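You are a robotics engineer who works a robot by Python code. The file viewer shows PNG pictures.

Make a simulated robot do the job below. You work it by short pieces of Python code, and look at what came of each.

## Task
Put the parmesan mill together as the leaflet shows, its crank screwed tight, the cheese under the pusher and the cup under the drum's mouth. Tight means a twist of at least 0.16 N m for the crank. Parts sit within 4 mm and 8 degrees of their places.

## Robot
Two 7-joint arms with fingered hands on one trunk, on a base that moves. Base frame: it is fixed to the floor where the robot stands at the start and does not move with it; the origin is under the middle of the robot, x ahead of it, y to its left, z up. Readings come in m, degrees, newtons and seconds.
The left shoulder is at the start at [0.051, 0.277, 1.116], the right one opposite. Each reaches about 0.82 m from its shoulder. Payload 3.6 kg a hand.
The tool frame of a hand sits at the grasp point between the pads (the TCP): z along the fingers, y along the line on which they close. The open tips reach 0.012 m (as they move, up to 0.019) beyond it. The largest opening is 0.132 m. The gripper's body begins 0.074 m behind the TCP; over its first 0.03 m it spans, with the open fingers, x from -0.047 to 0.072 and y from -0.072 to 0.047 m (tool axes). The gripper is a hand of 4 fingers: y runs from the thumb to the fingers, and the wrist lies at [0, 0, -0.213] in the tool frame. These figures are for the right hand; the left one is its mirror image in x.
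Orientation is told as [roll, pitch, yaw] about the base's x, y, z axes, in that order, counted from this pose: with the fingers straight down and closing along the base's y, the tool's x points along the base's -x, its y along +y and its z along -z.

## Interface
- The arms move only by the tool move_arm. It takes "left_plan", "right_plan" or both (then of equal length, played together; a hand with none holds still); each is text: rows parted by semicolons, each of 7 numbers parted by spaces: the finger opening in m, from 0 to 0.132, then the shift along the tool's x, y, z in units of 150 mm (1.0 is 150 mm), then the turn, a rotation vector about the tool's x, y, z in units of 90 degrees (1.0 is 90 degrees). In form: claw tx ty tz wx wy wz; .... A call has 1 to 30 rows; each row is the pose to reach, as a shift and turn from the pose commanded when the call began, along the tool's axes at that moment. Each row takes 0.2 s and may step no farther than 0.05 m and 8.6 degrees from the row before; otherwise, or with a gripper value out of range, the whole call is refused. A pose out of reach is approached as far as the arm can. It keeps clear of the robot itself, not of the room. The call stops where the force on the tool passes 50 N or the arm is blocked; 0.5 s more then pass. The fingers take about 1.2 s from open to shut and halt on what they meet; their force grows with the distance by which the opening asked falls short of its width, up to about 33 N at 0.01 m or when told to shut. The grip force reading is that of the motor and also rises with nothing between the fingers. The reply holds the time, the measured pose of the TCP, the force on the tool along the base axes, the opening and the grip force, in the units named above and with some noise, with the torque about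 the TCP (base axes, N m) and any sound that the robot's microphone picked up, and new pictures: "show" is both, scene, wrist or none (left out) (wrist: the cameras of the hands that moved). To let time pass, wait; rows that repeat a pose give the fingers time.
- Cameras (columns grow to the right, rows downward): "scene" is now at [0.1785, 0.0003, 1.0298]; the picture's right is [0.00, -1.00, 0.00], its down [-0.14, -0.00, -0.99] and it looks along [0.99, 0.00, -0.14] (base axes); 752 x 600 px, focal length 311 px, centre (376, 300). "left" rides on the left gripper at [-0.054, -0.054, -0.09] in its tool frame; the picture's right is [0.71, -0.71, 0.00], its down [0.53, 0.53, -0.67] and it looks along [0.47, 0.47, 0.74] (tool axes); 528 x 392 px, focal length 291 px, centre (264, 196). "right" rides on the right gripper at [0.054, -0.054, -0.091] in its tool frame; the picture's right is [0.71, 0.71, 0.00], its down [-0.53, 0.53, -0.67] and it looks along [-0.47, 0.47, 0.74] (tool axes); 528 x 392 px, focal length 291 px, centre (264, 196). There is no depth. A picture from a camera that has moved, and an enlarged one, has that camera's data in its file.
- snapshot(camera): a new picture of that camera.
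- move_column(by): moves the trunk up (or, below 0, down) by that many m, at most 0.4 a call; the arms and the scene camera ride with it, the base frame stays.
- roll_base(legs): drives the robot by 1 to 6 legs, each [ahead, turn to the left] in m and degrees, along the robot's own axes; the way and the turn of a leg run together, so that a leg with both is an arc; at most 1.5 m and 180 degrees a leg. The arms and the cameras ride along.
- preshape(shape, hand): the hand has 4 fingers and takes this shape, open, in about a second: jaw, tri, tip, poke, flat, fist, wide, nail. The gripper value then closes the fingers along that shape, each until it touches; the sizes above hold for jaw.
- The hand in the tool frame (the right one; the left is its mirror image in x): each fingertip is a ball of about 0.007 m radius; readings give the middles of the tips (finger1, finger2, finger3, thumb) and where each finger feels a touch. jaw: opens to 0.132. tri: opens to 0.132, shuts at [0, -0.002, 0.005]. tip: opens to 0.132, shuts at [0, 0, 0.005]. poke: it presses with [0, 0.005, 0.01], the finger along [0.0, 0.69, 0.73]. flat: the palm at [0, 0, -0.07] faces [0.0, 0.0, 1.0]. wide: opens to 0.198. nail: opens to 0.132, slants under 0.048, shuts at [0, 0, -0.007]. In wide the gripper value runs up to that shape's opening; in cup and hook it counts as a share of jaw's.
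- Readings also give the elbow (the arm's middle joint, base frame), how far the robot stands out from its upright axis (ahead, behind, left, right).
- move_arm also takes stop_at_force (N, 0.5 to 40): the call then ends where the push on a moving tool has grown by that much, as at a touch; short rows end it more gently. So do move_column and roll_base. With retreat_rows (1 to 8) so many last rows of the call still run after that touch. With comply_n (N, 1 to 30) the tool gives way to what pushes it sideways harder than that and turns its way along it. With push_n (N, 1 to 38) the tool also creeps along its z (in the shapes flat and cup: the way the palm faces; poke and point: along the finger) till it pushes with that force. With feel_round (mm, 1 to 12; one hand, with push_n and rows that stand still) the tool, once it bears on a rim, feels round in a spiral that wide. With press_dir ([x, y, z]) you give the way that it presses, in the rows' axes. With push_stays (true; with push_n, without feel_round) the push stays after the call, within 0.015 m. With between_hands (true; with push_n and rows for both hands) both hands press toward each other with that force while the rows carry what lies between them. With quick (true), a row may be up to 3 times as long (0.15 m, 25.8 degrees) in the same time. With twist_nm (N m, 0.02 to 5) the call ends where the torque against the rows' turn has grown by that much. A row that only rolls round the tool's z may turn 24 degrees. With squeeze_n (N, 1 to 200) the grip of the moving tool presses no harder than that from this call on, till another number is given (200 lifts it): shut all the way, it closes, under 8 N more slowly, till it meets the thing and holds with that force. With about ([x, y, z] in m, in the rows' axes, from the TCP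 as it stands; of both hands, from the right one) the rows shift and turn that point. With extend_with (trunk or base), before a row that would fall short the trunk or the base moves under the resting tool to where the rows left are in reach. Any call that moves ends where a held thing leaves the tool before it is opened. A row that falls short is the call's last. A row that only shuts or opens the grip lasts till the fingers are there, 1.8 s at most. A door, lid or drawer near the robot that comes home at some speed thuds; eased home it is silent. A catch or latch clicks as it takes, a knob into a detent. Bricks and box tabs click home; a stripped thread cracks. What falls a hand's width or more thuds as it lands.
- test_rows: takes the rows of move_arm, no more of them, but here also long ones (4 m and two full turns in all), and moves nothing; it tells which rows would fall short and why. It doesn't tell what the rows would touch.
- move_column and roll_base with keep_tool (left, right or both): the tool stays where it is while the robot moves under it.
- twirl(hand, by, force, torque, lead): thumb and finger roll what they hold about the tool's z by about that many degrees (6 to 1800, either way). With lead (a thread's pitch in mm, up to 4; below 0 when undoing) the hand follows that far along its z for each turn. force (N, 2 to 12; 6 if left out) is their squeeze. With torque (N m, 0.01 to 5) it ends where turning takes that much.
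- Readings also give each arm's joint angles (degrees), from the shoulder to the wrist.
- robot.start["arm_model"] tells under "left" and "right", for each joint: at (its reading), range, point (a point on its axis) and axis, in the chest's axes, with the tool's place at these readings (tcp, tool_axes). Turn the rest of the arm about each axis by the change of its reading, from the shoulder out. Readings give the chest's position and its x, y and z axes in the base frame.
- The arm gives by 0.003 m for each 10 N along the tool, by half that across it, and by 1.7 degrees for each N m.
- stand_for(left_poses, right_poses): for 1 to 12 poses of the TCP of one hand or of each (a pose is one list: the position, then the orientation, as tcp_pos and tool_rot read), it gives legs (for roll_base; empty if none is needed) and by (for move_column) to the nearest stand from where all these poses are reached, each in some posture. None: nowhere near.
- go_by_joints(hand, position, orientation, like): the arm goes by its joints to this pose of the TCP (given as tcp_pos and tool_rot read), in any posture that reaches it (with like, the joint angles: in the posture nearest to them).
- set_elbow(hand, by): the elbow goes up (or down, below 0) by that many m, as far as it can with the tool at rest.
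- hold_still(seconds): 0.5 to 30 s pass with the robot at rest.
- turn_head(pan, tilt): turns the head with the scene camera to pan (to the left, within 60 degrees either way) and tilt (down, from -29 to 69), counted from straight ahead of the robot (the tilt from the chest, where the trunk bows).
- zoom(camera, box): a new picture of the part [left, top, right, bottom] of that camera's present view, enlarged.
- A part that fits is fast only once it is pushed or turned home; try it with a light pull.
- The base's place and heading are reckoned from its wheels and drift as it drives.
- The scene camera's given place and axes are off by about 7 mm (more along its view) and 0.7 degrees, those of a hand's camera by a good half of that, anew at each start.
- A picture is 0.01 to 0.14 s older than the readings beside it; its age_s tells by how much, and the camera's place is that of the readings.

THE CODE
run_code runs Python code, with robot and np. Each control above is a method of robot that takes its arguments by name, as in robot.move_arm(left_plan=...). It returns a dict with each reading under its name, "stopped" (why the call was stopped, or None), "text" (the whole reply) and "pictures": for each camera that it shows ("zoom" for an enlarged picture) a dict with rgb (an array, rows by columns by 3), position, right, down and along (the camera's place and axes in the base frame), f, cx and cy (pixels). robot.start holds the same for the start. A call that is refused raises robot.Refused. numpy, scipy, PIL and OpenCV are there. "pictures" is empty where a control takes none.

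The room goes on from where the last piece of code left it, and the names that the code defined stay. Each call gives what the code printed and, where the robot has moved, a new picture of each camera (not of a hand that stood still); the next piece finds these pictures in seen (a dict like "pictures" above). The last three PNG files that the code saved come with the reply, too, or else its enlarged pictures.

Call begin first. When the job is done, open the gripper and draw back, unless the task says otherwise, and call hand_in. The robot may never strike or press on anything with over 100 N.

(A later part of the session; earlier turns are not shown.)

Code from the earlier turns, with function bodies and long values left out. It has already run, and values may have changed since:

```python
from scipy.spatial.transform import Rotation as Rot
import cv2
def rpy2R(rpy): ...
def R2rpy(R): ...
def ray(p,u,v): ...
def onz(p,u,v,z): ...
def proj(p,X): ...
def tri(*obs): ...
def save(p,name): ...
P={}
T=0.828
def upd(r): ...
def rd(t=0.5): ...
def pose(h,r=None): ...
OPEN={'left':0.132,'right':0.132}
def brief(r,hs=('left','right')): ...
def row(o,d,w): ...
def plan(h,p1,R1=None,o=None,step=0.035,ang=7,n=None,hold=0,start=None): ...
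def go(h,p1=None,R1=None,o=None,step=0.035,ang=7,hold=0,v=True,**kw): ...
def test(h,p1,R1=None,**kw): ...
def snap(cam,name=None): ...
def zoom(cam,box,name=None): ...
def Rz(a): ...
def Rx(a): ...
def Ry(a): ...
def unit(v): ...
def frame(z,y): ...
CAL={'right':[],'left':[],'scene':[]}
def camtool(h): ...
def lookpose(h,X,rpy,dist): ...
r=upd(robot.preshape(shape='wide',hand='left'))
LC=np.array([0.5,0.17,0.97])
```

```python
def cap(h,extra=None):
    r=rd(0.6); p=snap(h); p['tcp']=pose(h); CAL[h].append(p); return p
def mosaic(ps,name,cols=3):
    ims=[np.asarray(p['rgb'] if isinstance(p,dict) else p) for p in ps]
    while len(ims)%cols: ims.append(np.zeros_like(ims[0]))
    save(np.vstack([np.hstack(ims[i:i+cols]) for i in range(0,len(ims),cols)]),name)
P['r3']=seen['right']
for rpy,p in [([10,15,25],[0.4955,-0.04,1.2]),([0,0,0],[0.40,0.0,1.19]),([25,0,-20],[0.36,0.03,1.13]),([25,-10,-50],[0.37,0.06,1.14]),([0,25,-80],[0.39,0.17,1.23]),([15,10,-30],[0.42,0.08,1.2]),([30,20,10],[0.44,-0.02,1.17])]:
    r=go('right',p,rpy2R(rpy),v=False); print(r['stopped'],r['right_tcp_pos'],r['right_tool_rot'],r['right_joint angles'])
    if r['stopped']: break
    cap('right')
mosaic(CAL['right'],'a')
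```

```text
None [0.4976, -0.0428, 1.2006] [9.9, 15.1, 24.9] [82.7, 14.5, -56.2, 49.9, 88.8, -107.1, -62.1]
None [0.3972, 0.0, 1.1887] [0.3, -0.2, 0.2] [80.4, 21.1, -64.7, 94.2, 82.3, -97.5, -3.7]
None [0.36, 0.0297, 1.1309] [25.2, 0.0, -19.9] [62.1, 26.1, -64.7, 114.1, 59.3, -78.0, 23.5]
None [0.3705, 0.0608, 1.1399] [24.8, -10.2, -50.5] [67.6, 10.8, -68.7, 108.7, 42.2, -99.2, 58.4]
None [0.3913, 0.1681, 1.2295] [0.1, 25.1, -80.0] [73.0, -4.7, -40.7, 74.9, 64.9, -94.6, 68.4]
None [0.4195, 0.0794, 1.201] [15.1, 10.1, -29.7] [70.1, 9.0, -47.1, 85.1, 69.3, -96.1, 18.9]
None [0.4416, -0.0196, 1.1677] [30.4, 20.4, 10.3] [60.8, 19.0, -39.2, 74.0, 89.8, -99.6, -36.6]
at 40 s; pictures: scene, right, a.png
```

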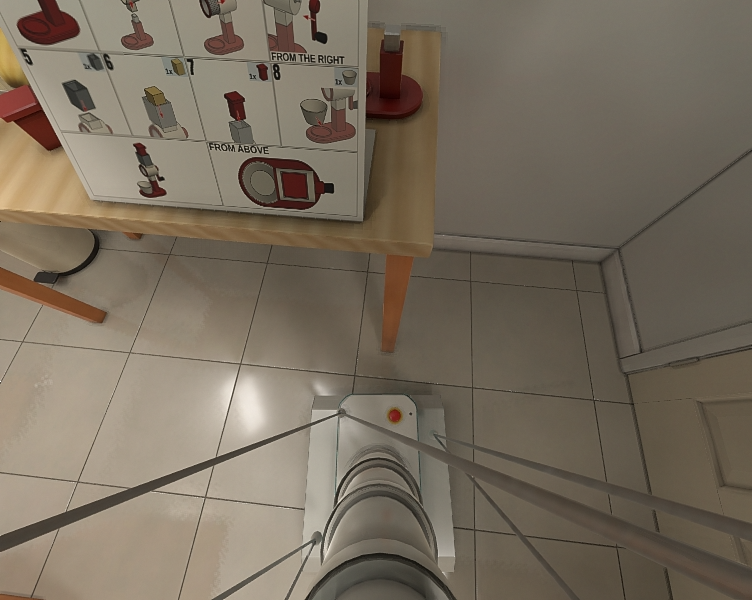

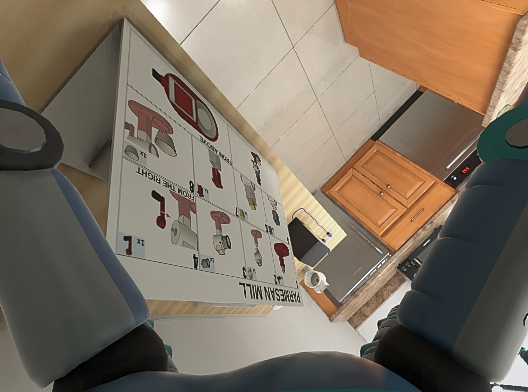

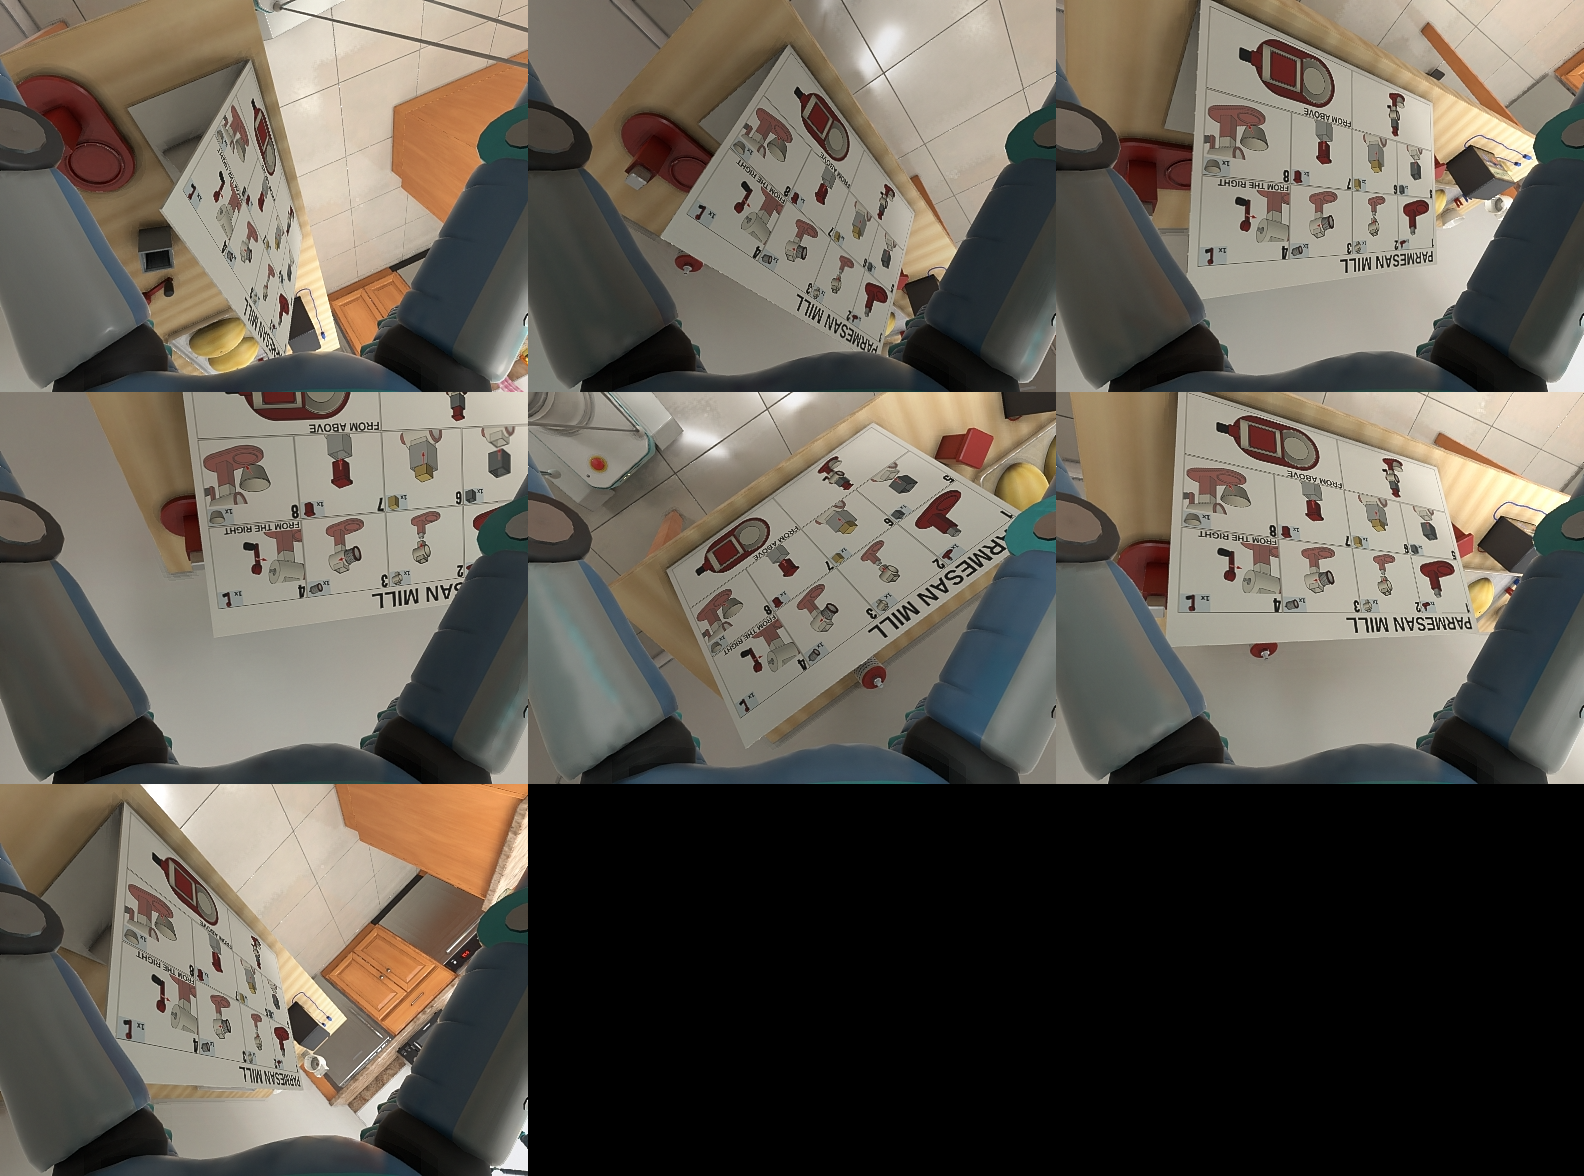

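```python
go('right',[0.45,-0.33,1.25],rpy2R([0,0,0]),v=False)
go('left',[0.45,0.4,1.28],rpy2R([0,0,-70]))
LP=[([0,0,-90],[0.42,0.17,1.21]),([0,0,-135],[0.42,0.25,1.21]),([0,-20,-140],[0.46,0.36,1.18]),([20,-20,-130],[0.40,0.3,1.16]),([-20,-25,-110],[0.47,0.25,1.22]),([15,10,-100],[0.38,0.18,1.17]),([0,-15,-60],[0.45,0.1,1.21])]
for rpy,p in LP:
    R=rpy2R(rpy);c,a=camtool('left');o=np.array(p)+R@c;d=R@a
    print(rpy,o,d,o+d*(0.97-o[2])/d[2]); test('left',p,R)
```

```text
t 44.9 stopped: None
  left [0.4523, 0.4007, 1.2795] [-0.2, 0.5, -70.1] F [-0.1, -0.2, 0.6] M [0.02, 0.0, 0.01] w 0.1959 g 0.0
    q [79.0, 81.1, -66.1, 97.8, -78.7, 95.4, -125.1] elb [0.2025, 0.5394, 1.4641]
  # left joints allow a turn about the tool's z of: [40.0, -300.0]
    err mm [ 2.3  0.7 -0.5] deg 0.5
[0, 0, -90] [0.366 0.116 1.3  ] [ 0.4725  0.4725 -0.744 ] [0.5756 0.3256 0.97  ]
every row is in reach
left fingertips at the last pose, as now bent (base frame): [[0.419, 0.065, 1.23], [0.523, 0.169, 1.23], [0.419, 0.273, 1.229], [0.314, 0.169, 1.231]]
[0, 0, -135] [0.3436 0.25   1.3   ] [ 0.6682  0.     -0.744 ] [0.64 0.25 0.97]
every row is in reach
left fingertips at the last pose, as now bent (base frame): [[0.345, 0.175, 1.23], [0.492, 0.176, 1.23], [0.492, 0.323, 1.23], [0.344, 0.323, 1.23]]
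[0, -20, -140] [0.41   0.3885 1.283 ] [ 0.4489 -0.2401 -0.8607] [0.5733 0.3012 0.97  ]
left hand would fall short: row 5, 6 (row 5: joint 7 at its end (1 is at the shoulder); short by 0.019 m and 13.0 degrees; another posture of the arm reaches the last pose; with extend_with the robot looks for a place from which the rows are in reach)
left fingertips at the last pose, as now bent (base frame): [[0.389, 0.3, 1.234], [0.53, 0.283, 1.199], [0.538, 0.426, 1.163], [0.396, 0.443, 1.199]]
[20, -20, -130] [0.3195 0.3309 1.2406] [ 0.7023 -0.2496 -0.6667] [0.6045 0.2295 0.97  ]
left hand would fall short: row 6 (row 6: joint 7 at its end (1 is at the shoulder); short by 0.01 m and 4.0 degrees; another posture of the arm reaches the last pose; with extend_with the robot looks for a place from which the rows are in reach)
left fingertips at the last pose, as now bent (base frame): [[0.335, 0.232, 1.213], [0.481, 0.254, 1.211], [0.461, 0.382, 1.142], [0.314, 0.361, 1.144]]
[-20, -25, -110] [0.4494 0.2518 1.3362] [ 0.2002 -0.0042 -0.9797] [0.5242 0.2502 0.97  ]
every row is in reach
left fingertips at the last pose, as now bent (base frame): [[0.445, 0.165, 1.281], [0.564, 0.206, 1.205], [0.509, 0.342, 1.193], [0.39, 0.302, 1.27]]
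[15, 10, -100] [0.2943 0.1283 1.2325] [ 0.7379  0.4475 -0.5052] [0.6776 0.3608 0.97  ]
every row is in reach
left fingertips at the last pose, as now bent (base frame): [[0.356, 0.076, 1.171], [0.472, 0.155, 1.216], [0.392, 0.278, 1.207], [0.275, 0.198, 1.163]]
[0, -15, -60] [0.4177 0.048  1.3109] [ 0.2773  0.4648 -0.8409] [0.5301 0.2364 0.97  ]
every row is in reach
left fingertips at the last pose, as now bent (base frame): [[0.497, 0.016, 1.257], [0.537, 0.155, 1.23], [0.396, 0.19, 1.202], [0.356, 0.051, 1.231]]
at 45 s; pictures: scene, right, left
```

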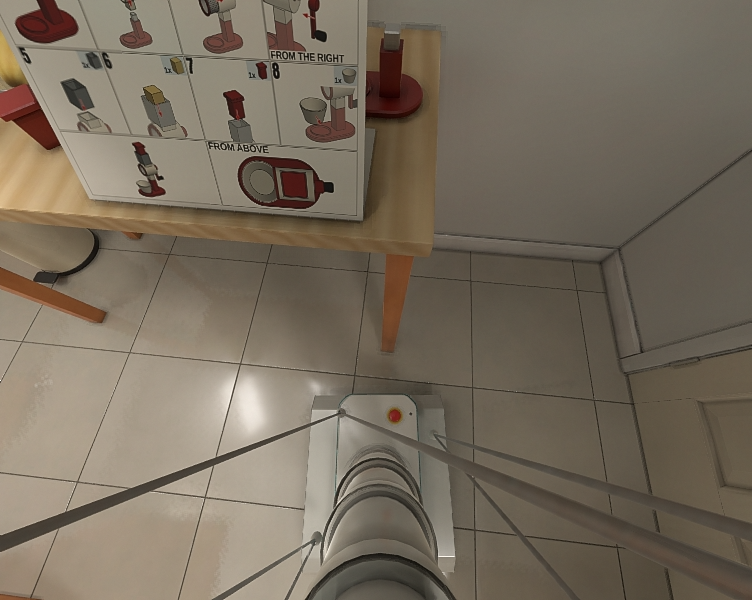

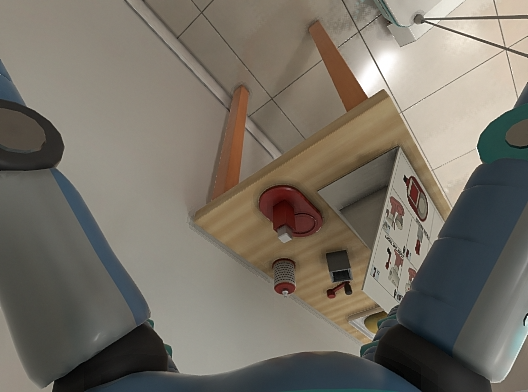

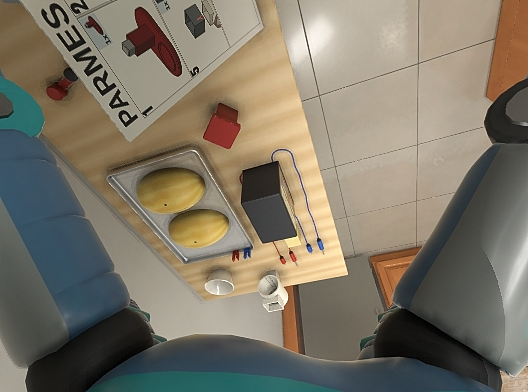

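```python
P['l3']=seen['left'];P['r4']=seen['right']
LP=[([0,0,-90],[0.42,0.15,1.21]),([0,0,-125],[0.41,0.22,1.2]),([0,-20,-120],[0.44,0.3,1.19]),([15,-20,-110],[0.40,0.25,1.16]),([-20,-25,-110],[0.47,0.25,1.22]),([15,10,-100],[0.38,0.12,1.17]),([0,-15,-60],[0.45,0.1,1.21]),([15,-15,-30],[0.47,0.05,1.2])]
for rpy,p in LP:
    r=go('left',p,rpy2R(rpy),v=False); print(r['stopped'],r['left_tcp_pos'],r['left_tool_rot'],r['left_joint angles'])
    if r['stopped']: break
    cap('left')
mosaic(CAL['left'],'a')
go('left',[0.42,0.42,1.33],rpy2R([0,0,-20]),v=False)
for pan,tilt in [(25,40),(0,25),(50,30),(10,60),(45,62),(-15,45),(25,15)]:
    robot.turn_head(pan=pan,tilt=tilt); rd(0.5); CAL['scene'].append(snap('scene'))
robot.turn_head(pan=25,tilt=40);rd(0.5)
ref=zoom('scene',[200,130,560,440],'ref')
```

```text
None [0.4169, 0.1471, 1.2126] [0.1, -0.2, -89.7] [81.8, 49.1, -69.7, 108.7, -87.5, 90.5, -103.7]
None [0.4124, 0.2194, 1.1985] [-0.1, -0.1, -125.3] [75.9, 60.5, -68.3, 113.8, -88.3, 88.9, -146.6]
None [0.4393, 0.3023, 1.1899] [0.3, -20.0, -120.0] [64.9, 70.2, -61.7, 96.3, -71.0, 84.8, -171.8]
None [0.402, 0.2479, 1.1602] [15.0, -20.2, -109.8] [55.1, 77.5, -61.7, 121.6, -88.1, 58.0, -144.0]
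None [0.4697, 0.2507, 1.2203] [-20.2, -25.2, -109.9] [75.3, 50.4, -66.3, 68.8, -63.8, 104.7, -167.8]
None [0.3814, 0.1211, 1.1701] [15.1, 10.4, -99.8] [82.9, 40.4, -80.8, 123.0, -109.9, 92.1, -91.4]
None [0.4513, 0.1005, 1.2087] [0.0, -15.3, -59.9] [75.7, 46.2, -65.1, 106.8, -96.4, 79.1, -74.9]
None [0.4691, 0.0479, 1.1991] [15.0, -15.0, -30.1] [84.8, 28.1, -74.1, 99.3, -112.5, 93.2, -31.1]
at 81 s; pictures: scene, left, a.png
```

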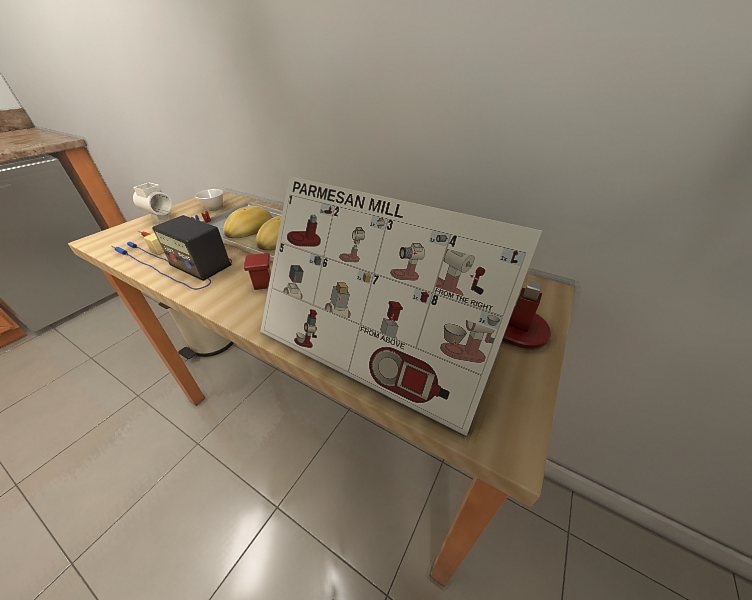

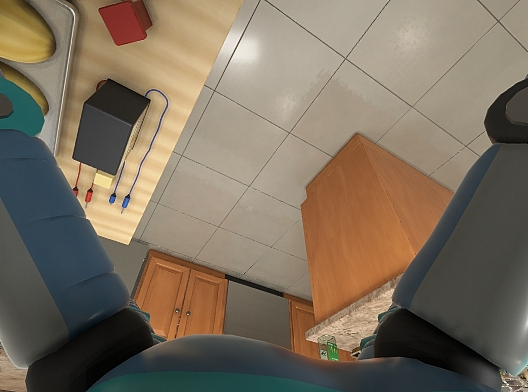

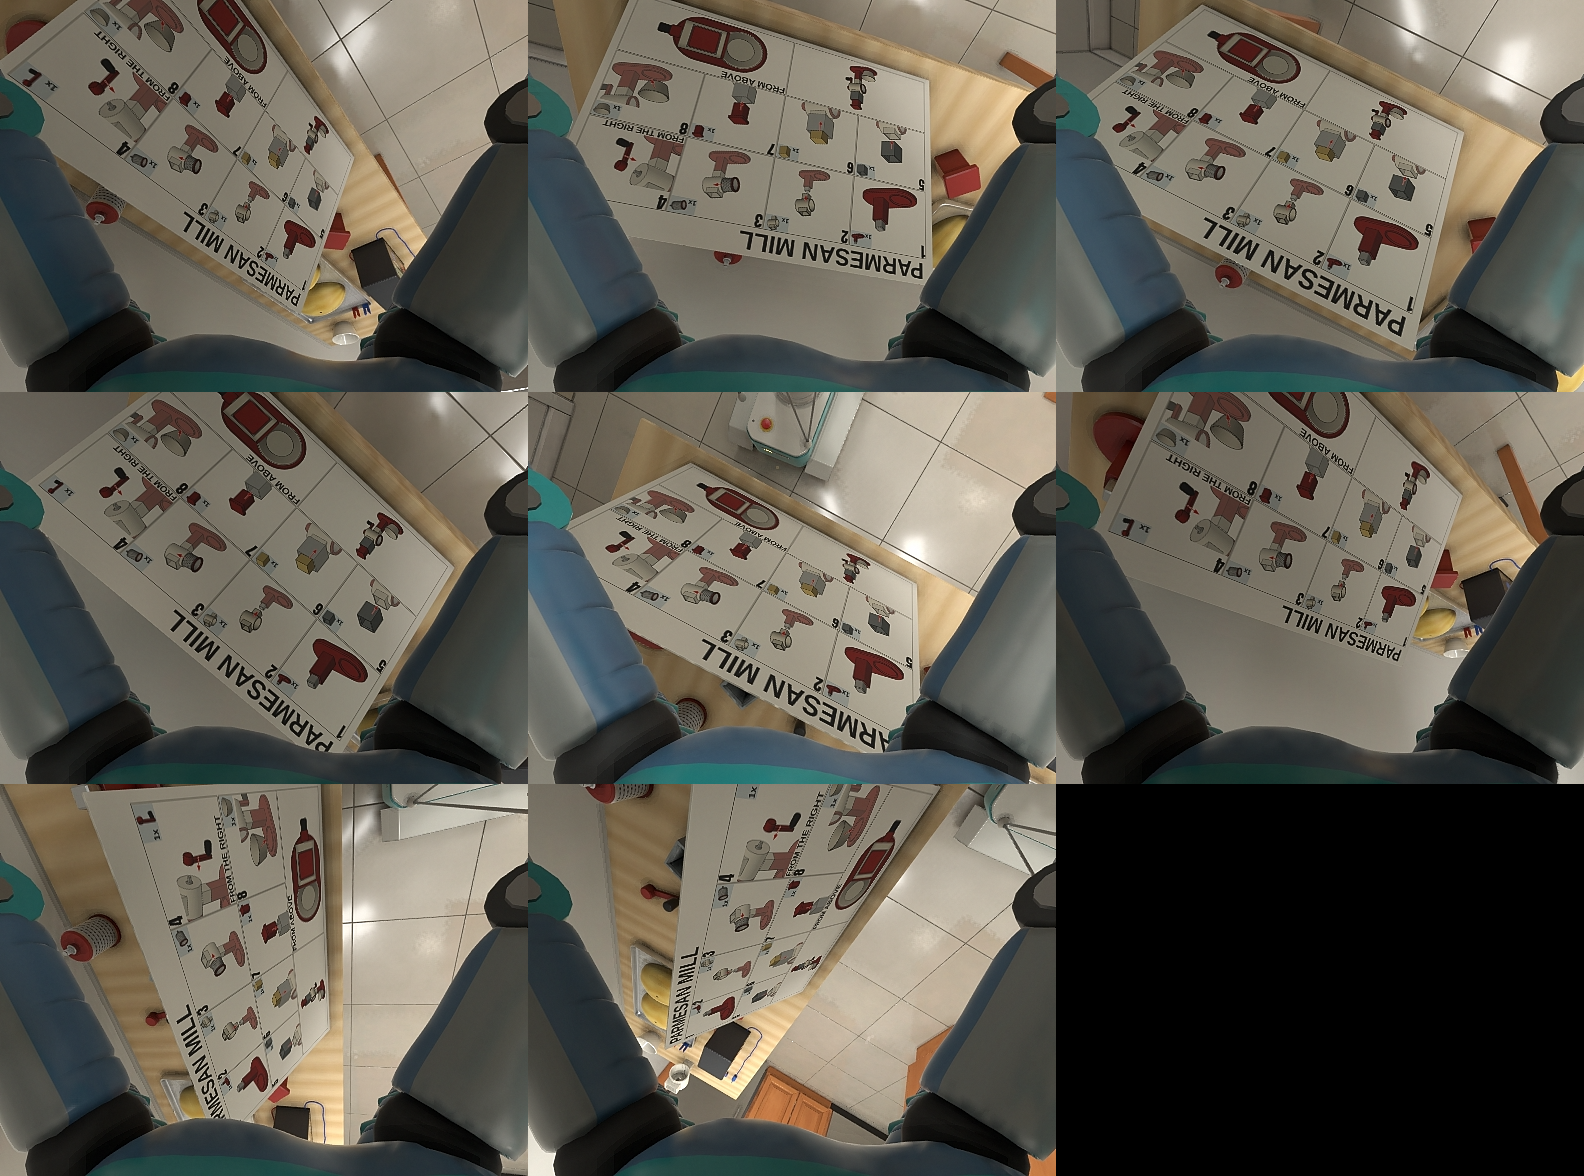

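```python
from scipy.optimize import least_squares
sc=CAL['scene'][0]
TLc=tri((P['s0'],70,203),(P['s1'],221,212),(sc,291,177))[0];TRc=tri((P['s0'],374,202),(P['s1'],470,247),(sc,541,231))[0];BRc=tri((P['s0'],356,487),(P['s1'],428,458),(sc,467,434))[0]
print(TLc,TRc,BRc)
def mkplane(TL,TR,BR):
    ex=unit(TR-TL);ey=BR-TR;ey=unit(ey-ex*(ey@ex));return TL,ex,ey
PL=mkplane(TLc,TRc,BRc)
RES=0.0005
def rect(p,PL,W=900,H=700,m=0.02):
    O,ex,ey=PL
    uu,vv=np.meshgrid(np.arange(W)*RES-m,np.arange(H)*RES-m)
    X=O+uu[...,None]*ex+vv[...,None]*ey
    q=proj(p,X).astype(np.float32)-0.5
    g=cv2.cvtColor(np.asarray(p['rgb']).astype(np.uint8),cv2.COLOR_RGB2GRAY)
    return cv2.remap(g,q[...,0],q[...,1],cv2.INTER_CUBIC)
def corr(p,x):
    Rc=np.stack([p['right'],p['down'],p['along']],1)
    Rn=Rc@Rot.from_rotvec(x[3:6]).as_matrix()
    q=dict(p);q['position']=np.array(p['position'])+Rc@x[:3];q['right'],q['down'],q['along']=Rn[:,0],Rn[:,1],Rn[:,2]
    if len(x)>6: q['f']=p['f']*(1+x[6])
    return q
XC={k:np.zeros(6) for k in CAL}
CAL['scene']+= [P['s0']]
def match(PL,XC,srch,thr):
    rimg=cv2.GaussianBlur(rect(corr(ref,XC['scene']),PL),(0,0),1.3)
    mask=np.zeros_like(rimg);mask[70:620,70:830]=255
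    pts=cv2.goodFeaturesToTrack(rimg,70,0.02,45,mask=mask,blockSize=15).reshape(-1,2).astype(int)
    obs=[];h=30
    for k in CAL:
        for j,p in enumerate(CAL[k]):
            pc=corr(p,XC[k]);im=cv2.copyMakeBorder(cv2.GaussianBlur(rect(pc,PL),(0,0),0.8),100,100,100,100,0);n=0
            for i,(x,y) in enumerate(pts):
                t=rimg[y-h:y+h+1,x-h:x+h+1];w=im[y+100-h-srch:y+100+h+srch+1,x+100-h-srch:x+100+h+srch+1]
                c=cv2.matchTemplate(w,t,cv2.TM_CCOEFF_NORMED);_,mx,_,(a,b)=cv2.minMaxLoc(c)
                if mx<thr or a in(0,2*srch) or b in (0,2*srch): continue
                da=0.5*(c[b,a-1]-c[b,a+1])/(c[b,a-1]-2*mx+c[b,a+1]);db=0.5*(c[b-1,a]-c[b+1,a])/(c[b-1,a]-2*mx+c[b+1,a])
                X=PL[0]+((x+a+da-srch)*RES-0.02)*PL[1]+((y+b+db-srch)*RES-0.02)*PL[2]
                obs.append((k,j,i,proj(pc,X)));n+=1
            print(k[0],j,n,end='; ')
    return pts*RES-0.02,obs
pts,obs=match(PL,XC,45,0.75)
keys=list(CAL)
groups={}
def solve(pts,obs,PL,XC,usef=False):
    groups={}
    for k,j,i,uv in obs: groups.setdefault((k,j),[]).append((i,*uv))
    groups={g:np.array(v) for g,v in groups.items()};G=list(groups)
    Rp=np.stack([PL[1],PL[2],np.cross(PL[1],PL[2])],1)
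    def un(x):
        xc={k:x[7*a:7*a+7] for a,k in enumerate(keys)}
        Rn=Rp@Rot.from_rotvec(x[24:27]).as_matrix();O=PL[0]+x[21:24]
        hp=x[27:33];u,v=pts[:,0],pts[:,1]
        U=u+hp[0]*u+hp[1]*v+hp[3]*u*u+hp[4]*u*v;V=v+hp[2]*v+hp[3]*u*v+hp[4]*v*v
        return xc,O+U[:,None]*Rn[:,0]+V[:,None]*Rn[:,1],(O,Rn[:,0],Rn[:,1]),x[33:].reshape(-1,6)
    def f(x):
        xc,X,_,pp=un(x);rs=[]
        for a,g in enumerate(G):
            v=groups[g];q=corr(corr(CAL[g[0]][g[1]],xc[g[0]]),pp[a])
            rs.append(((proj(q,X[v[:,0].astype(int)])-v[:,1:])/0.3).ravel())
        rs.append((pp/np.array([.0004]*3+[.001]*3)).ravel()*1.0)
        for k in keys: rs.append(xc[k]/np.array([.007]*3+[.012]*3+[0.01 if usef else 1e-5]))
        rs.append(x[27:33]/0.1)
        return np.concatenate(rs)
    x0=np.zeros(33+6*len(G))
    for a,k in enumerate(keys): x0[7*a:7*a+6]=XC[k][:6]
    s=least_squares(f,x0,loss='soft_l1',x_scale=0.001,max_nfev=40)
    xc,X,PLn,pp=un(s.x);cov=np.linalg.pinv(s.jac.T@s.jac)
    print('\nmed res px',np.median(np.abs(s.fun))*0.3,'pose dev',pp.std(0)*1000)
    for a,k in enumerate(keys): print(k,xc[k][:3]*1000,np.degrees(xc[k][3:6]),xc[k][6],'sd',np.sqrt(np.diag(cov))[7*a:7*a+3]*1000)
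    return xc,PLn
XC,PL=solve(pts,obs,PL,XC)
```

```text
[0.5983 0.4065 1.097 ] [0.5722 0.0018 1.0941] [0.4134 0.0143 0.8391]
r 0 22; r 1 57; r 2 65; r 3 55; r 4 51; r 5 51; r 6 37; l 0 66; l 1 68; l 2 69; l 3 68; l 4 58; l 5 65; l 6 58; l 7 39; s 0 70; s 1 70; s 2 69; s 3 70; s 4 66; s 5 61; s 6 67; s 7 67; 
med res px 0.05111646547254623 pose dev [0.4141 0.4675 0.5447 0.5801 0.6232 0.572 ]
right [-2.1982 -2.1066 -0.4981] [ 0.147   0.1975 -0.1833] 1.2000591725493888e-08 sd [0.4495 0.4654 0.4767]
left [-0.277   2.3707  3.3462] [-0.2334 -0.0674 -0.2288] -2.1371021426028816e-08 sd [0.3887 0.4303 0.5029]
scene [-1.9517 -7.0889  5.8294] [ 0.945  -0.2464  0.0736] 5.3755788026105926e-08 sd [0.3771 0.4445 0.4587]
at 81 s; pictures: none, as the robot has not moved
```

```python
XC={k:v[:6] for k,v in XC.items()}
pts,obs=match(PL,XC,10,0.8)
XC,PL=solve(pts,obs,PL,XC)
XC={k:v[:6] for k,v in XC.items()}
print(PL)
def C(p,cam):
    if p.get('cal'): return p
    q=corr(p,XC[cam]);q['cal']=True;return q
for k in list(P):
    cam={'s':'scene','r':'right','l':'left'}.get(k[0])
    if k in('z4','ref'):cam='scene'
    if k=='zr1':cam='right'
    P[k]=C(P[k],cam)
def snap(cam,name=None):
    p=C(robot.snapshot(camera=cam)['pictures'][cam],cam)
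    if name: P[name]=p
    return p
def zoom(cam,box,name=None):
    p=C(robot.zoom(camera=cam,box=[int(round(b)) for b in box])['pictures']['zoom'],cam)
    if name: P[name]=p
    return p
def zat(cam,X,half,name=None):
    p=snap(cam);u,v=proj(p,X);H,W=p['rgb'].shape[:2]
    hw=half*p['f']/((np.array(X)-p['position'])@p['along']);hw=max(hw,W/12);hh=hw*H/W
    u=np.clip(u,hw,W-hw);v=np.clip(v,hh,H-hh)
    return zoom(cam,[u-hw,v-hh,u+hw,v+hh],name)
print('tc',tri((P['s0'],491,533),(P['s1'],504,509),(P['s5'],432,245),(P['r1'],384,4),(P['r4'],383,89)))
print('tcfar',tri((P['s0'],434,342),(P['s1'],511,297),(P['r1'],182,167),(P['r3'],168,113)))
robot.turn_head(pan=0,tilt=30);rd()
z=zat('scene',[0.71,-0.02,0.9],0.11,'sb1')
```

```text
r 0 58; r 1 67; r 2 68; r 3 51; r 4 69; r 5 70; r 6 63; l 0 66; l 1 69; l 2 69; l 3 66; l 4 68; l 5 65; l 6 68; l 7 68; s 0 70; s 1 70; s 2 70; s 3 68; s 4 66; s 5 59; s 6 66; s 7 66; 
med res px 0.031949016769658556 pose dev [0.4377 0.4637 0.5518 0.5152 0.4787 0.5441]
right [-2.0655 -1.8915 -0.5575] [ 0.1985  0.1909 -0.1847] -2.1345180171874398e-08 sd [0.4346 0.4588 0.4859]
left [-0.2198  2.3766  3.3506] [-0.2366 -0.0655 -0.2158] -2.5301746957232336e-08 sd [0.3913 0.4186 0.5176]
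scene [-2.0838 -7.0931  5.8416] [ 0.9409 -0.2406  0.0836] 7.901231402448073e-09 sd [0.3854 0.4543 0.4639]
(array([0.616 , 0.4222, 1.1049]), array([-0.0995, -0.995 , -0.0017]), array([-0.4972,  0.0512, -0.8661]))
tc (array([ 0.3962, -0.0852,  0.8241]), [0.0056, 0.0019, 0.0046, 0.0023, 0.008])
tcfar (array([ 0.9012, -0.131 ,  0.8415]), [0.0032, 0.0019, 0.0044, 0.0023])
at 83 s; pictures: scene, 123_zoom.png
```

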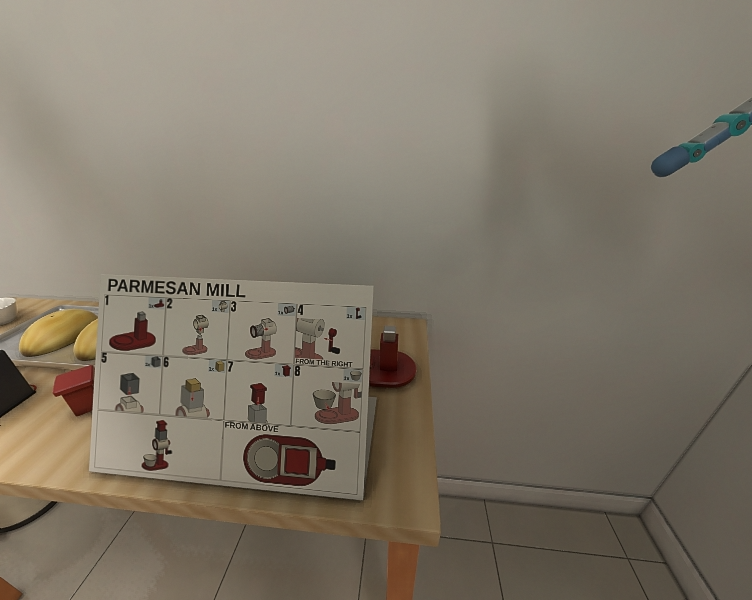

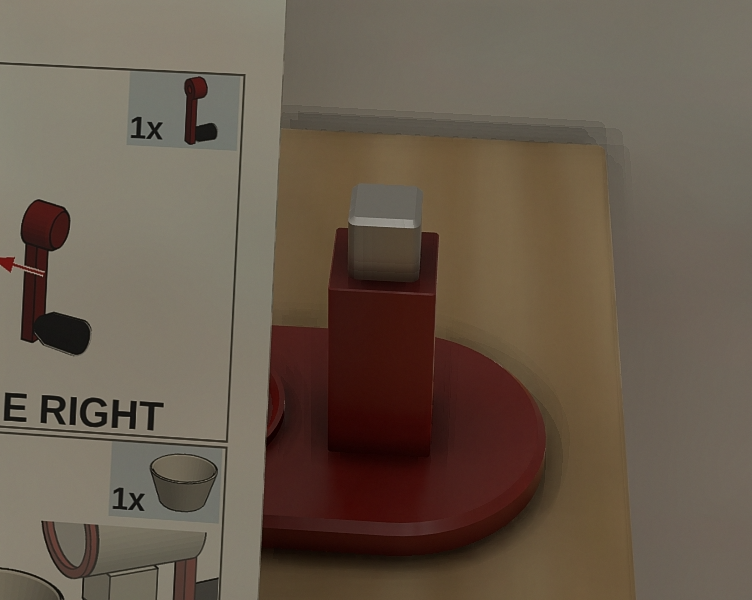

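```python
a,b=P['sb1'],P['r2b']
for n,(p1,p2) in dict(postNR=((437,293),(218,206)),postNL=((329,290),(268,272)),postFR=((439,233),(144,249)),footNR=((430,456),(222,118)),pegNR=((418,219),(209,262)),pegNL=((351,217),(242,300)),pegFL=((356,185),(197,328)),pegFR=((421,187),(164,293))).items():
    print(n,tri((a,*p1),(b,*p2)))
cl=C(CAL['left'][6],'left');cl7=C(CAL['left'][7],'left');cr=C(CAL['right'][4],'right');cr0=C(CAL['right'][0],'right')
print('stud tip',tri((P['r2d'],258,338),(cr,350,290),(cl,69,167),(P['zr1'],223,322)))
print('hop',tri((P['r2h'],195,159),(cr0,138,250),(P['zr1'],320,271)),tri((P['r2h'],353,145),(cr0,172,248),(P['zr1'],366,262)),tri((P['r2h'],204,246),(cr0,143,272),(P['zr1'],324,299)))
go('right',[0.60,-0.16,1.10],rpy2R([15,-15,0]))
rd();snap('right','r5')
zat('right',[0.86,0.16,0.88],0.09,'r5d')
zat('right',[0.78,0.32,0.86],0.12,'r5h')
zat('right',[0.71,0.01,0.88],0.12,'r5b')
```

```text
postNR (array([ 0.6781, -0.0391,  0.926 ]), [0.0, 0.0])
postNL (array([ 0.6825, -0.0035,  0.9239]), [0.0001, 0.0001])
postFR (array([ 0.7125, -0.0426,  0.9251]), [0.0009, 0.0009])
footNR (array([ 0.6796, -0.0391,  0.8537]), [0.0001, 0.0001])
pegNR (array([ 0.6859, -0.0332,  0.9496]), [0.0008, 0.0008])
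pegNL (array([ 0.688 , -0.0116,  0.9485]), [0.0014, 0.0014])
pegFL (array([ 0.7091, -0.0131,  0.9477]), [0.0006, 0.0006])
pegFR (array([ 0.707 , -0.0346,  0.9489]), [0.0002, 0.0002])
stud tip (array([0.8654, 0.1632, 0.9315]), [0.0058, 0.003, 0.0001, 0.0031])
hop (array([0.7369, 0.193 , 0.9073]), [0.0016, 0.0005, 0.0011]) (array([0.6947, 0.2327, 0.8961]), [0.0002, 0.0021, 0.0021]) (array([0.7681, 0.2493, 0.8999]), [0.0018, 0.0011, 0.0026])
t 85.1 stopped: None
  right [0.597, -0.158, 1.1015] [15.0, -15.2, 0.4] F [0.3, 0.7, 0.7] M [-0.02, -0.01, -0.02] w 0.1956 g 0.0
    q [61.2, 35.0, -55.1, 71.1, 69.6, -69.7, -50.3] elb [0.3129, -0.3875, 1.3096]
  # right joints allow a turn about the tool's z of: [260.0, -120.0]
    err mm [-3.   2.   1.5] deg 0.4
at 86 s; pictures: scene, right, 129_zoom.png, 131_zoom.png, 133_zoom.png
```

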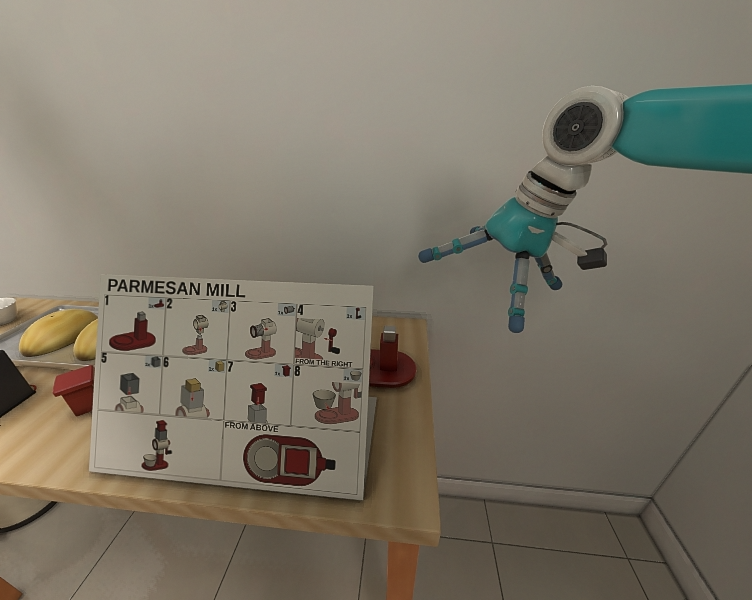

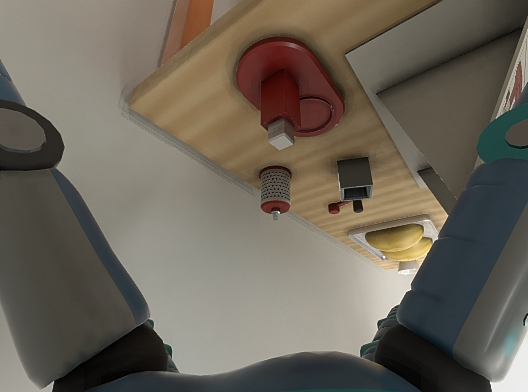

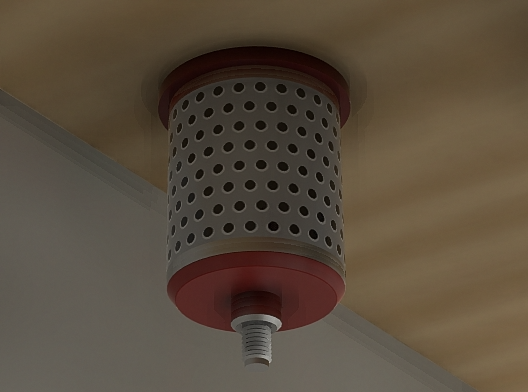

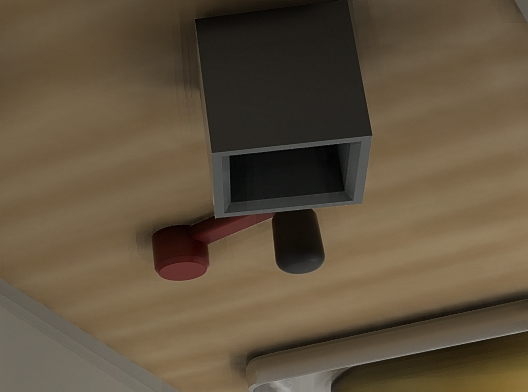

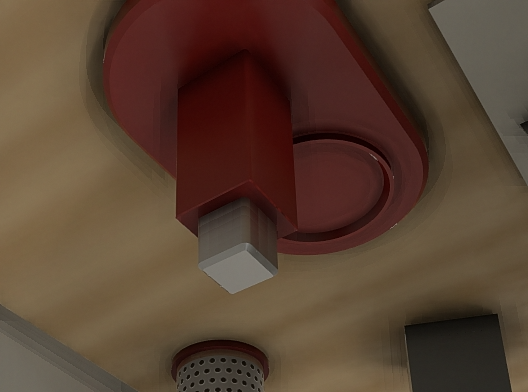

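```python
print('hub top',tri((P['r5h'],181,271),(P['zr1'],322,341),(cl7,120,108)))
print('stud',tri((P['r5d'],257,362),(P['r2d'],258,338)))
print('hop',tri((P['r5h'],212,152),(P['r2h'],195,159)),tri((P['r5h'],372,135),(P['r2h'],353,145)),tri((P['r5h'],216,218),(P['r2h'],204,246)),tri((P['r5h'],361,203),(P['r2h'],351,236)))
print('hop bottom',tri((P['r5h'],196,18),(P['r2h'],183,50)))
print('knob',tri((P['r5h'],300,262),(P['r2h'],299,332)))
go('right',[0.55,-0.22,1.25],rpy2R([0,0,0]),v=False)
go('right',[0.40,-0.24,1.28],rpy2R([0,0,0]),v=False)
go('left',[0.40,0.24,1.28],rpy2R([0,0,0]),v=False)
for h in('left','right'): upd(robot.preshape(shape='jaw',hand=h));OPEN[h]=0.132
robot.turn_head(pan=0,tilt=40)
r=upd(robot.roll_base(legs=[[0,80],[0.85,0],[0,-80]]));print(r['text'])
```

```text
hub top (array([0.8486, 0.3673, 0.8581]), [0.0034, 0.0023, 0.0038])
stud (array([0.8644, 0.1609, 0.9402]), [0.0005, 0.0005])
hop (array([0.7444, 0.2035, 0.8977]), [0.0004, 0.0004]) (array([0.6942, 0.2309, 0.8977]), [0.0004, 0.0004]) (array([0.7708, 0.2533, 0.8986]), [0.0004, 0.0004]) (array([0.7218, 0.2831, 0.8968]), [0.0006, 0.0006])
hop bottom (array([0.7448, 0.2053, 0.8363]), [0.0005, 0.0005])
knob (array([0.7856, 0.3641, 0.8764]), [0.0006, 0.0006])
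time_s: 105.5
left_tcp_pos: [0.5906, 1.1238, 1.2818]
left_tool_rot: [0.1, 0.2, -1.8]
left_contact_force: [0.5, -0.2, 0.2]
left_wrist_torque: [0.03, 0.0, 0.0]
left_gripper_width: 0.1318
left_gripper_force: 0.0
left_shape: jaw
left_fingertips: [[-0.073, 0.0004, 0.0045], [0.0003, 0.0738, 0.0057], [0.0729, -0.0005, 0.0052], [-0.0006, -0.0728, 0.0046]]
left_joint angles: [80.7, 65.6, -61.2, 115.2, -79.2, 96.7, -22.7]
left_elbow: [0.4587, 1.3801, 1.4593]
right_tcp_pos: [0.5765, 0.645, 1.2802]
right_tool_rot: [0.0, 0.4, -1.9]
right_contact_force: [-0.2, -0.1, -0.1]
right_wrist_torque: [0.05, -0.02, 0.02]
right_gripper_width: 0.1316
right_gripper_force: 0.1
right_shape: jaw
right_fingertips: [[0.073, -0.0001, 0.0047], [-0.0004, 0.0726, 0.0052], [-0.0726, 0.0001, 0.0047], [-0.0003, -0.0732, 0.0055]]
right_joint angles: [75.1, 63.7, -54.1, 115.3, 98.5, -101.1, -21.3]
right_elbow: [0.4389, 0.3948, 1.4366]
trunk travel left (down, up): [-0.676, 0.0]
robot x, y, heading: [0.1851, 0.8961, -1.4]
stands out: [0.482, 0.259, 0.554, 0.558]
chest position: [0.1848, 0.8953, 1.3996]
chest axes: [[0.9997, -0.0256, -0.0007], [0.0256, 0.9997, -0.0001], [0.0007, 0.0, 1.0]]
head pan, tilt: [0.0, 40.0]
at 106 s; pictures: scene, right, left
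```

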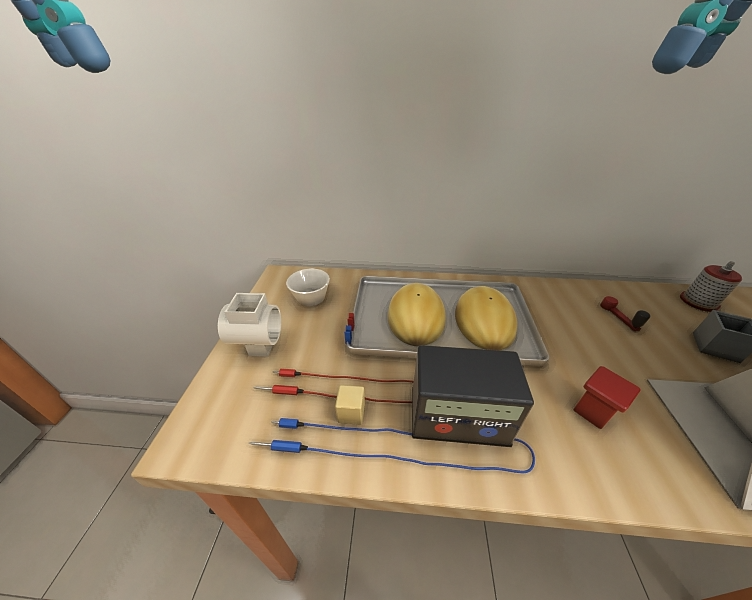

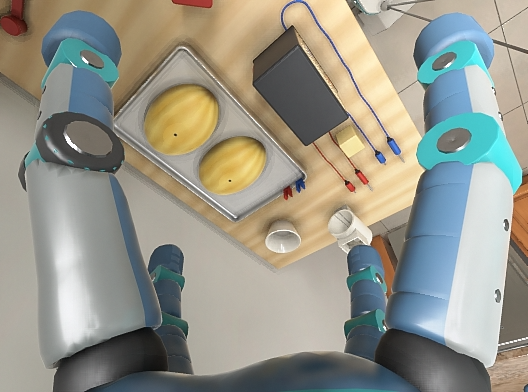

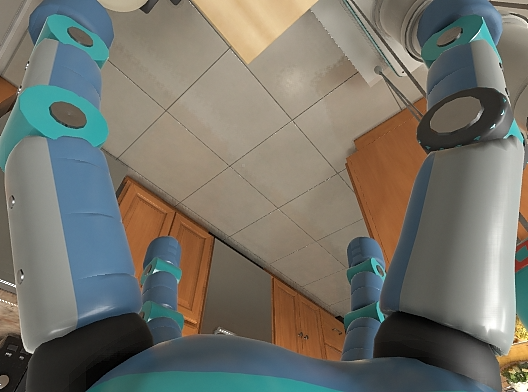

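```python
T=0.837
s=C(seen['scene'],'scene');P['s6']=s
H0=onz(s,259,350,T);print('housing',H0,'cup',onz(s,310,298,T),'cheese',onz(s,350,414,T),'pusher',onz(s,595,412,T))
go('right',[0.66,0.84,1.10],rpy2R([15,-10,10]))
rd()
zat('scene',H0+[0,0,0.06],0.1,'sh1')
zat('right',H0+[0,0,0.06],0.09,'rh1')
```

```text
housing [0.7628 1.1066 0.837 ] cup [0.9179 1.0322 0.837 ] cheese [0.6259 0.9289 0.837 ] pusher [0.6196 0.546  0.837 ]
t 107.7 stopped: None
  right [0.6613, 0.839, 1.1] [14.9, -10.1, 9.8] F [0.1, -0.4, -0.4] M [-0.02, -0.02, 0.0] w 0.1316 g 0.0
    q [64.6, 31.1, -65.4, 90.7, 70.7, -72.8, -34.1] elb [0.4956, 0.526, 1.3095]
  # right joints allow a turn about the tool's z of: [240.0, -140.0]
    err mm [ 1.3 -1.   0. ] deg 0.3
at 108 s; pictures: scene, right, 146_zoom.png, 148_zoom.png
```

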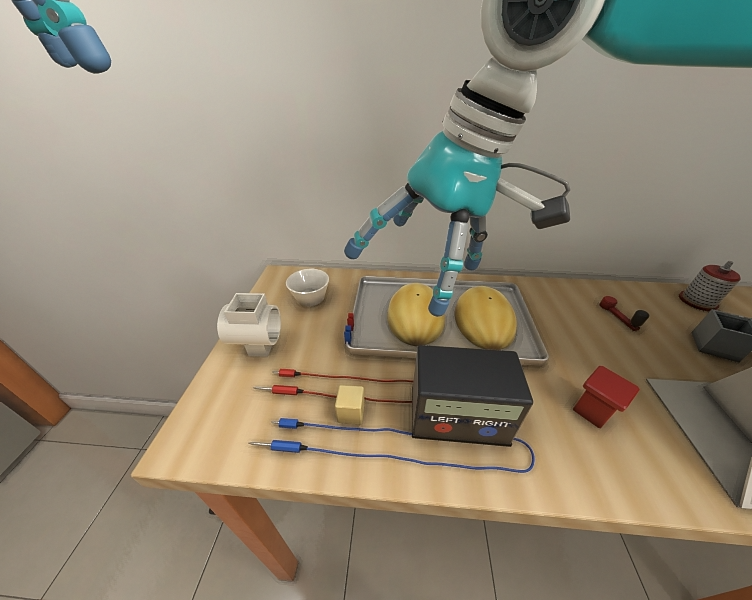

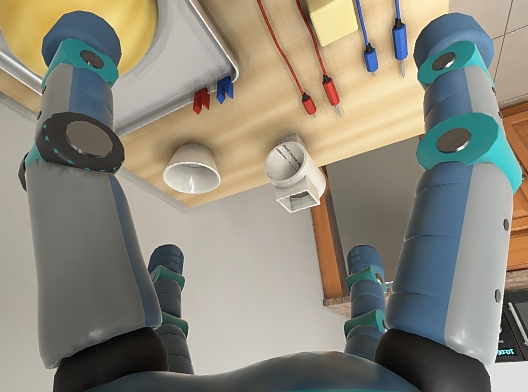

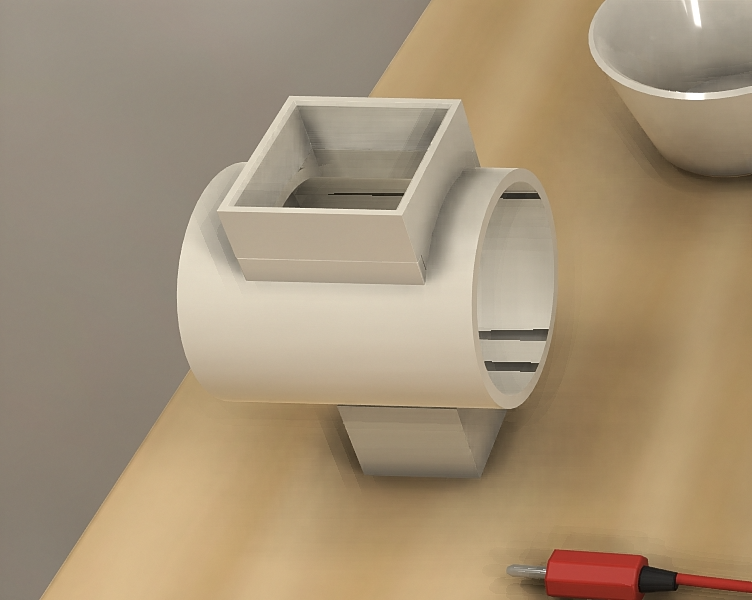

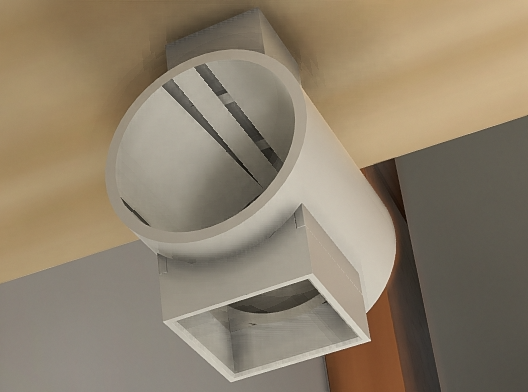

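```python
a,b=P['sh1'],P['rh1'];K={}
for n,(p1,p2) in dict(NR=((402,215),(311,277)),NL=((217,211),(370,339)),FR=((462,99),(163,321)),FL=((290,96),(232,381)),sNR=((479,477),(260,9)),sNL=((364,475),(296,62))).items():
    K[n],e=tri((a,*p1),(b,*p2));print(n,K[n],e)
cc=(K['NR']+K['NL']+K['FR']+K['FL'])/4
ax=unit(K['NR']+K['FR']-K['NL']-K['FL']);ac=unit(K['FR']+K['FL']-K['NR']-K['NL'])
print(cc,ax,ac,np.linalg.norm(K['NR']+K['FR']-K['NL']-K['FL'])/2,np.linalg.norm(K['FR']+K['FL']-K['NR']-K['NL'])/2)
ax=unit([ax[0],ax[1],0]);ac=np.cross([0,0,1],ax)
def onplane(p,u,v,X,n):
    o,d=ray(p,u,v);return o+d*((np.array(X)-o)@n)/(d@n)
print('sock',(K['sNR']-cc)@ax,(K['sNR']-cc)@ac,(onz(a,364,475,K['sNR'][2])-cc)@ax,(onz(b,166,45,K['sNR'][2])-cc)@ac)
def fitcirc(obs,c0,n,r0,fixr=False):
    def f(x):
        return [np.linalg.norm(onplane(p,u,v,x[:3],n)-x[:3])-(r0 if fixr else x[3]) for p,uv in obs for u,v in uv]
    s=least_squares(f,[*c0,r0],x_scale=0.001);return s.x[:3],s.x[3],np.abs(s.fun).max()
mo=[(a,[(521,168),(472,300),(506,408),(559,270),(487,210),(545,365),(549,205),(478,365)]),(b,[(106,175),(170,243),(306,120),(240,49),(160,78),(262,206),(290,70),(125,222)])]
c,rr,e=fitcirc(mo,cc+ax*0.04-[0,0,0.045],ax,0.033);print('mouth',c,rr,e,(c-cc)@ax,(c-cc)@ac)
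c2,rr2,e=fitcirc([(a,[(177,290),(195,205),(192,372),(225,168)])],c-ax*0.08,ax,rr,True);print('back',c2,(c2-cc)@ax)
def overlay(p,lines,name,col=(0,255,0),up=1):
    im=np.ascontiguousarray(np.asarray(p['rgb']).astype(np.uint8).copy())
    if up!=1: im=cv2.resize(im,None,fx=up,fy=up,interpolation=cv2.INTER_CUBIC)
    for L in lines:
        q=proj(p,np.array(L).reshape(-1,3))*up-0.5
        if len(q)==1: cv2.circle(im,tuple(np.round(q[0]*16).astype(int)),40,col,1,cv2.LINE_AA,4)
        else: cv2.polylines(im,[np.round(q*16).astype(np.int32)],False,col,1,cv2.LINE_AA,4)
    if name: save(im,name)
    return im
def circ(c,n,r):
    n=unit(n);e1=unit(np.cross(n,[0.3,0.5,0.8]));e2=np.cross(n,e1);t=np.linspace(0,2*np.pi,49)[:,None]
    return np.array(c)+r*(np.cos(t)*e1+np.sin(t)*e2)
def rectl(c,e1,e2,a,b): return [np.array(c)+e1*a/2*i+e2*b/2*j for i,j in[(1,1),(1,-1),(-1,-1),(-1,1),(1,1)]]
UP=np.array([0,0,1.])
```

```text
NR [0.7401 1.0799 0.9511] [0.0005, 0.0005]
NL [0.7432 1.1301 0.9501] [0.0003, 0.0003]
FR [0.7897 1.0761 0.9509] [0.0002, 0.0002]
FL [0.7926 1.1263 0.9509] [0.0002, 0.0002]
sNR [0.7466 1.0862 0.837 ] [0.0001, 0.0001]
sNL [0.7509 1.1234 0.8336] [0.0004, 0.0004]
[0.7664 1.1031 0.9507] [-0.0595 -0.9982  0.0099] [ 0.9971 -0.0757  0.006 ] 0.05033427221023699 0.049659925211652446
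sock 0.018113175444345892 -0.018742742382803674 -0.01769460030199711 0.01736915259857504
mouth [0.7637 1.0648 0.9003] 0.03529916105895592 0.000763314611476662 0.038441499270012454 -0.00042296731603311776
back [0.3809 0.8919 1.2529] 0.23377812233046005
at 108 s; pictures: none, as the robot has not moved
```

```python
go('right',[0.64,0.80,1.22],rpy2R([15,-10,10]),v=False)
r=upd(robot.move_column(by=-0.12))
ax=unit([-0.067,-0.998,0]);hy=np.degrees(np.arctan2(ax[1],ax[0]));print(hy)
Rg=rpy2R([0,0,hy])
go('left',cc+[0,0,0.09],Rg)
for o in(0.03,0.05,0.066,0.085):
    r=go('left',None,None,o=o,v=False);r=rd();print(o,r['left_gripper_width'],r['left_fingertips'])
```

```text
-93.84074707128045
t 114.9 stopped: None
  left [0.7682, 1.1068, 1.0402] [-0.1, 0.1, -94.1] F [-1.1, 0.3, -0.3] M [0.01, 0.0, -0.01] w 0.1318 g 0.1
    q [75.9, 38.6, -65.8, 63.6, -97.1, 89.8, -143.9] elb [0.5303, 1.2677, 1.2609]
  # left joints allow a turn about the tool's z of: [20.0, -320.0]
    err mm [ 1.8  3.7 -0.5] deg 0.3
0.03 0.0291 [[-0.0212, 0.0, 0.0043], [0.0002, 0.0211, 0.0047], [0.0211, -0.0002, 0.0055], [0.0004, -0.0218, 0.0055]]
0.05 0.0492 [[-0.0327, 0.0004, 0.0047], [-0.0005, 0.0308, 0.0049], [0.0319, -0.0001, 0.0052], [-0.0003, -0.0324, 0.0068]]
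0.066 0.0651 [[-0.0388, 0.0, 0.0047], [0.0002, 0.0396, 0.0049], [0.0386, 0.0004, 0.0049], [-0.0003, -0.04, 0.0063]]
0.085 0.0846 [[-0.0491, 0.0002, 0.0053], [0.0001, 0.0489, 0.0047], [0.0492, 0.0003, 0.0048], [-0.0005, -0.0486, 0.0057]]
at 122 s; pictures: scene, right, left
```

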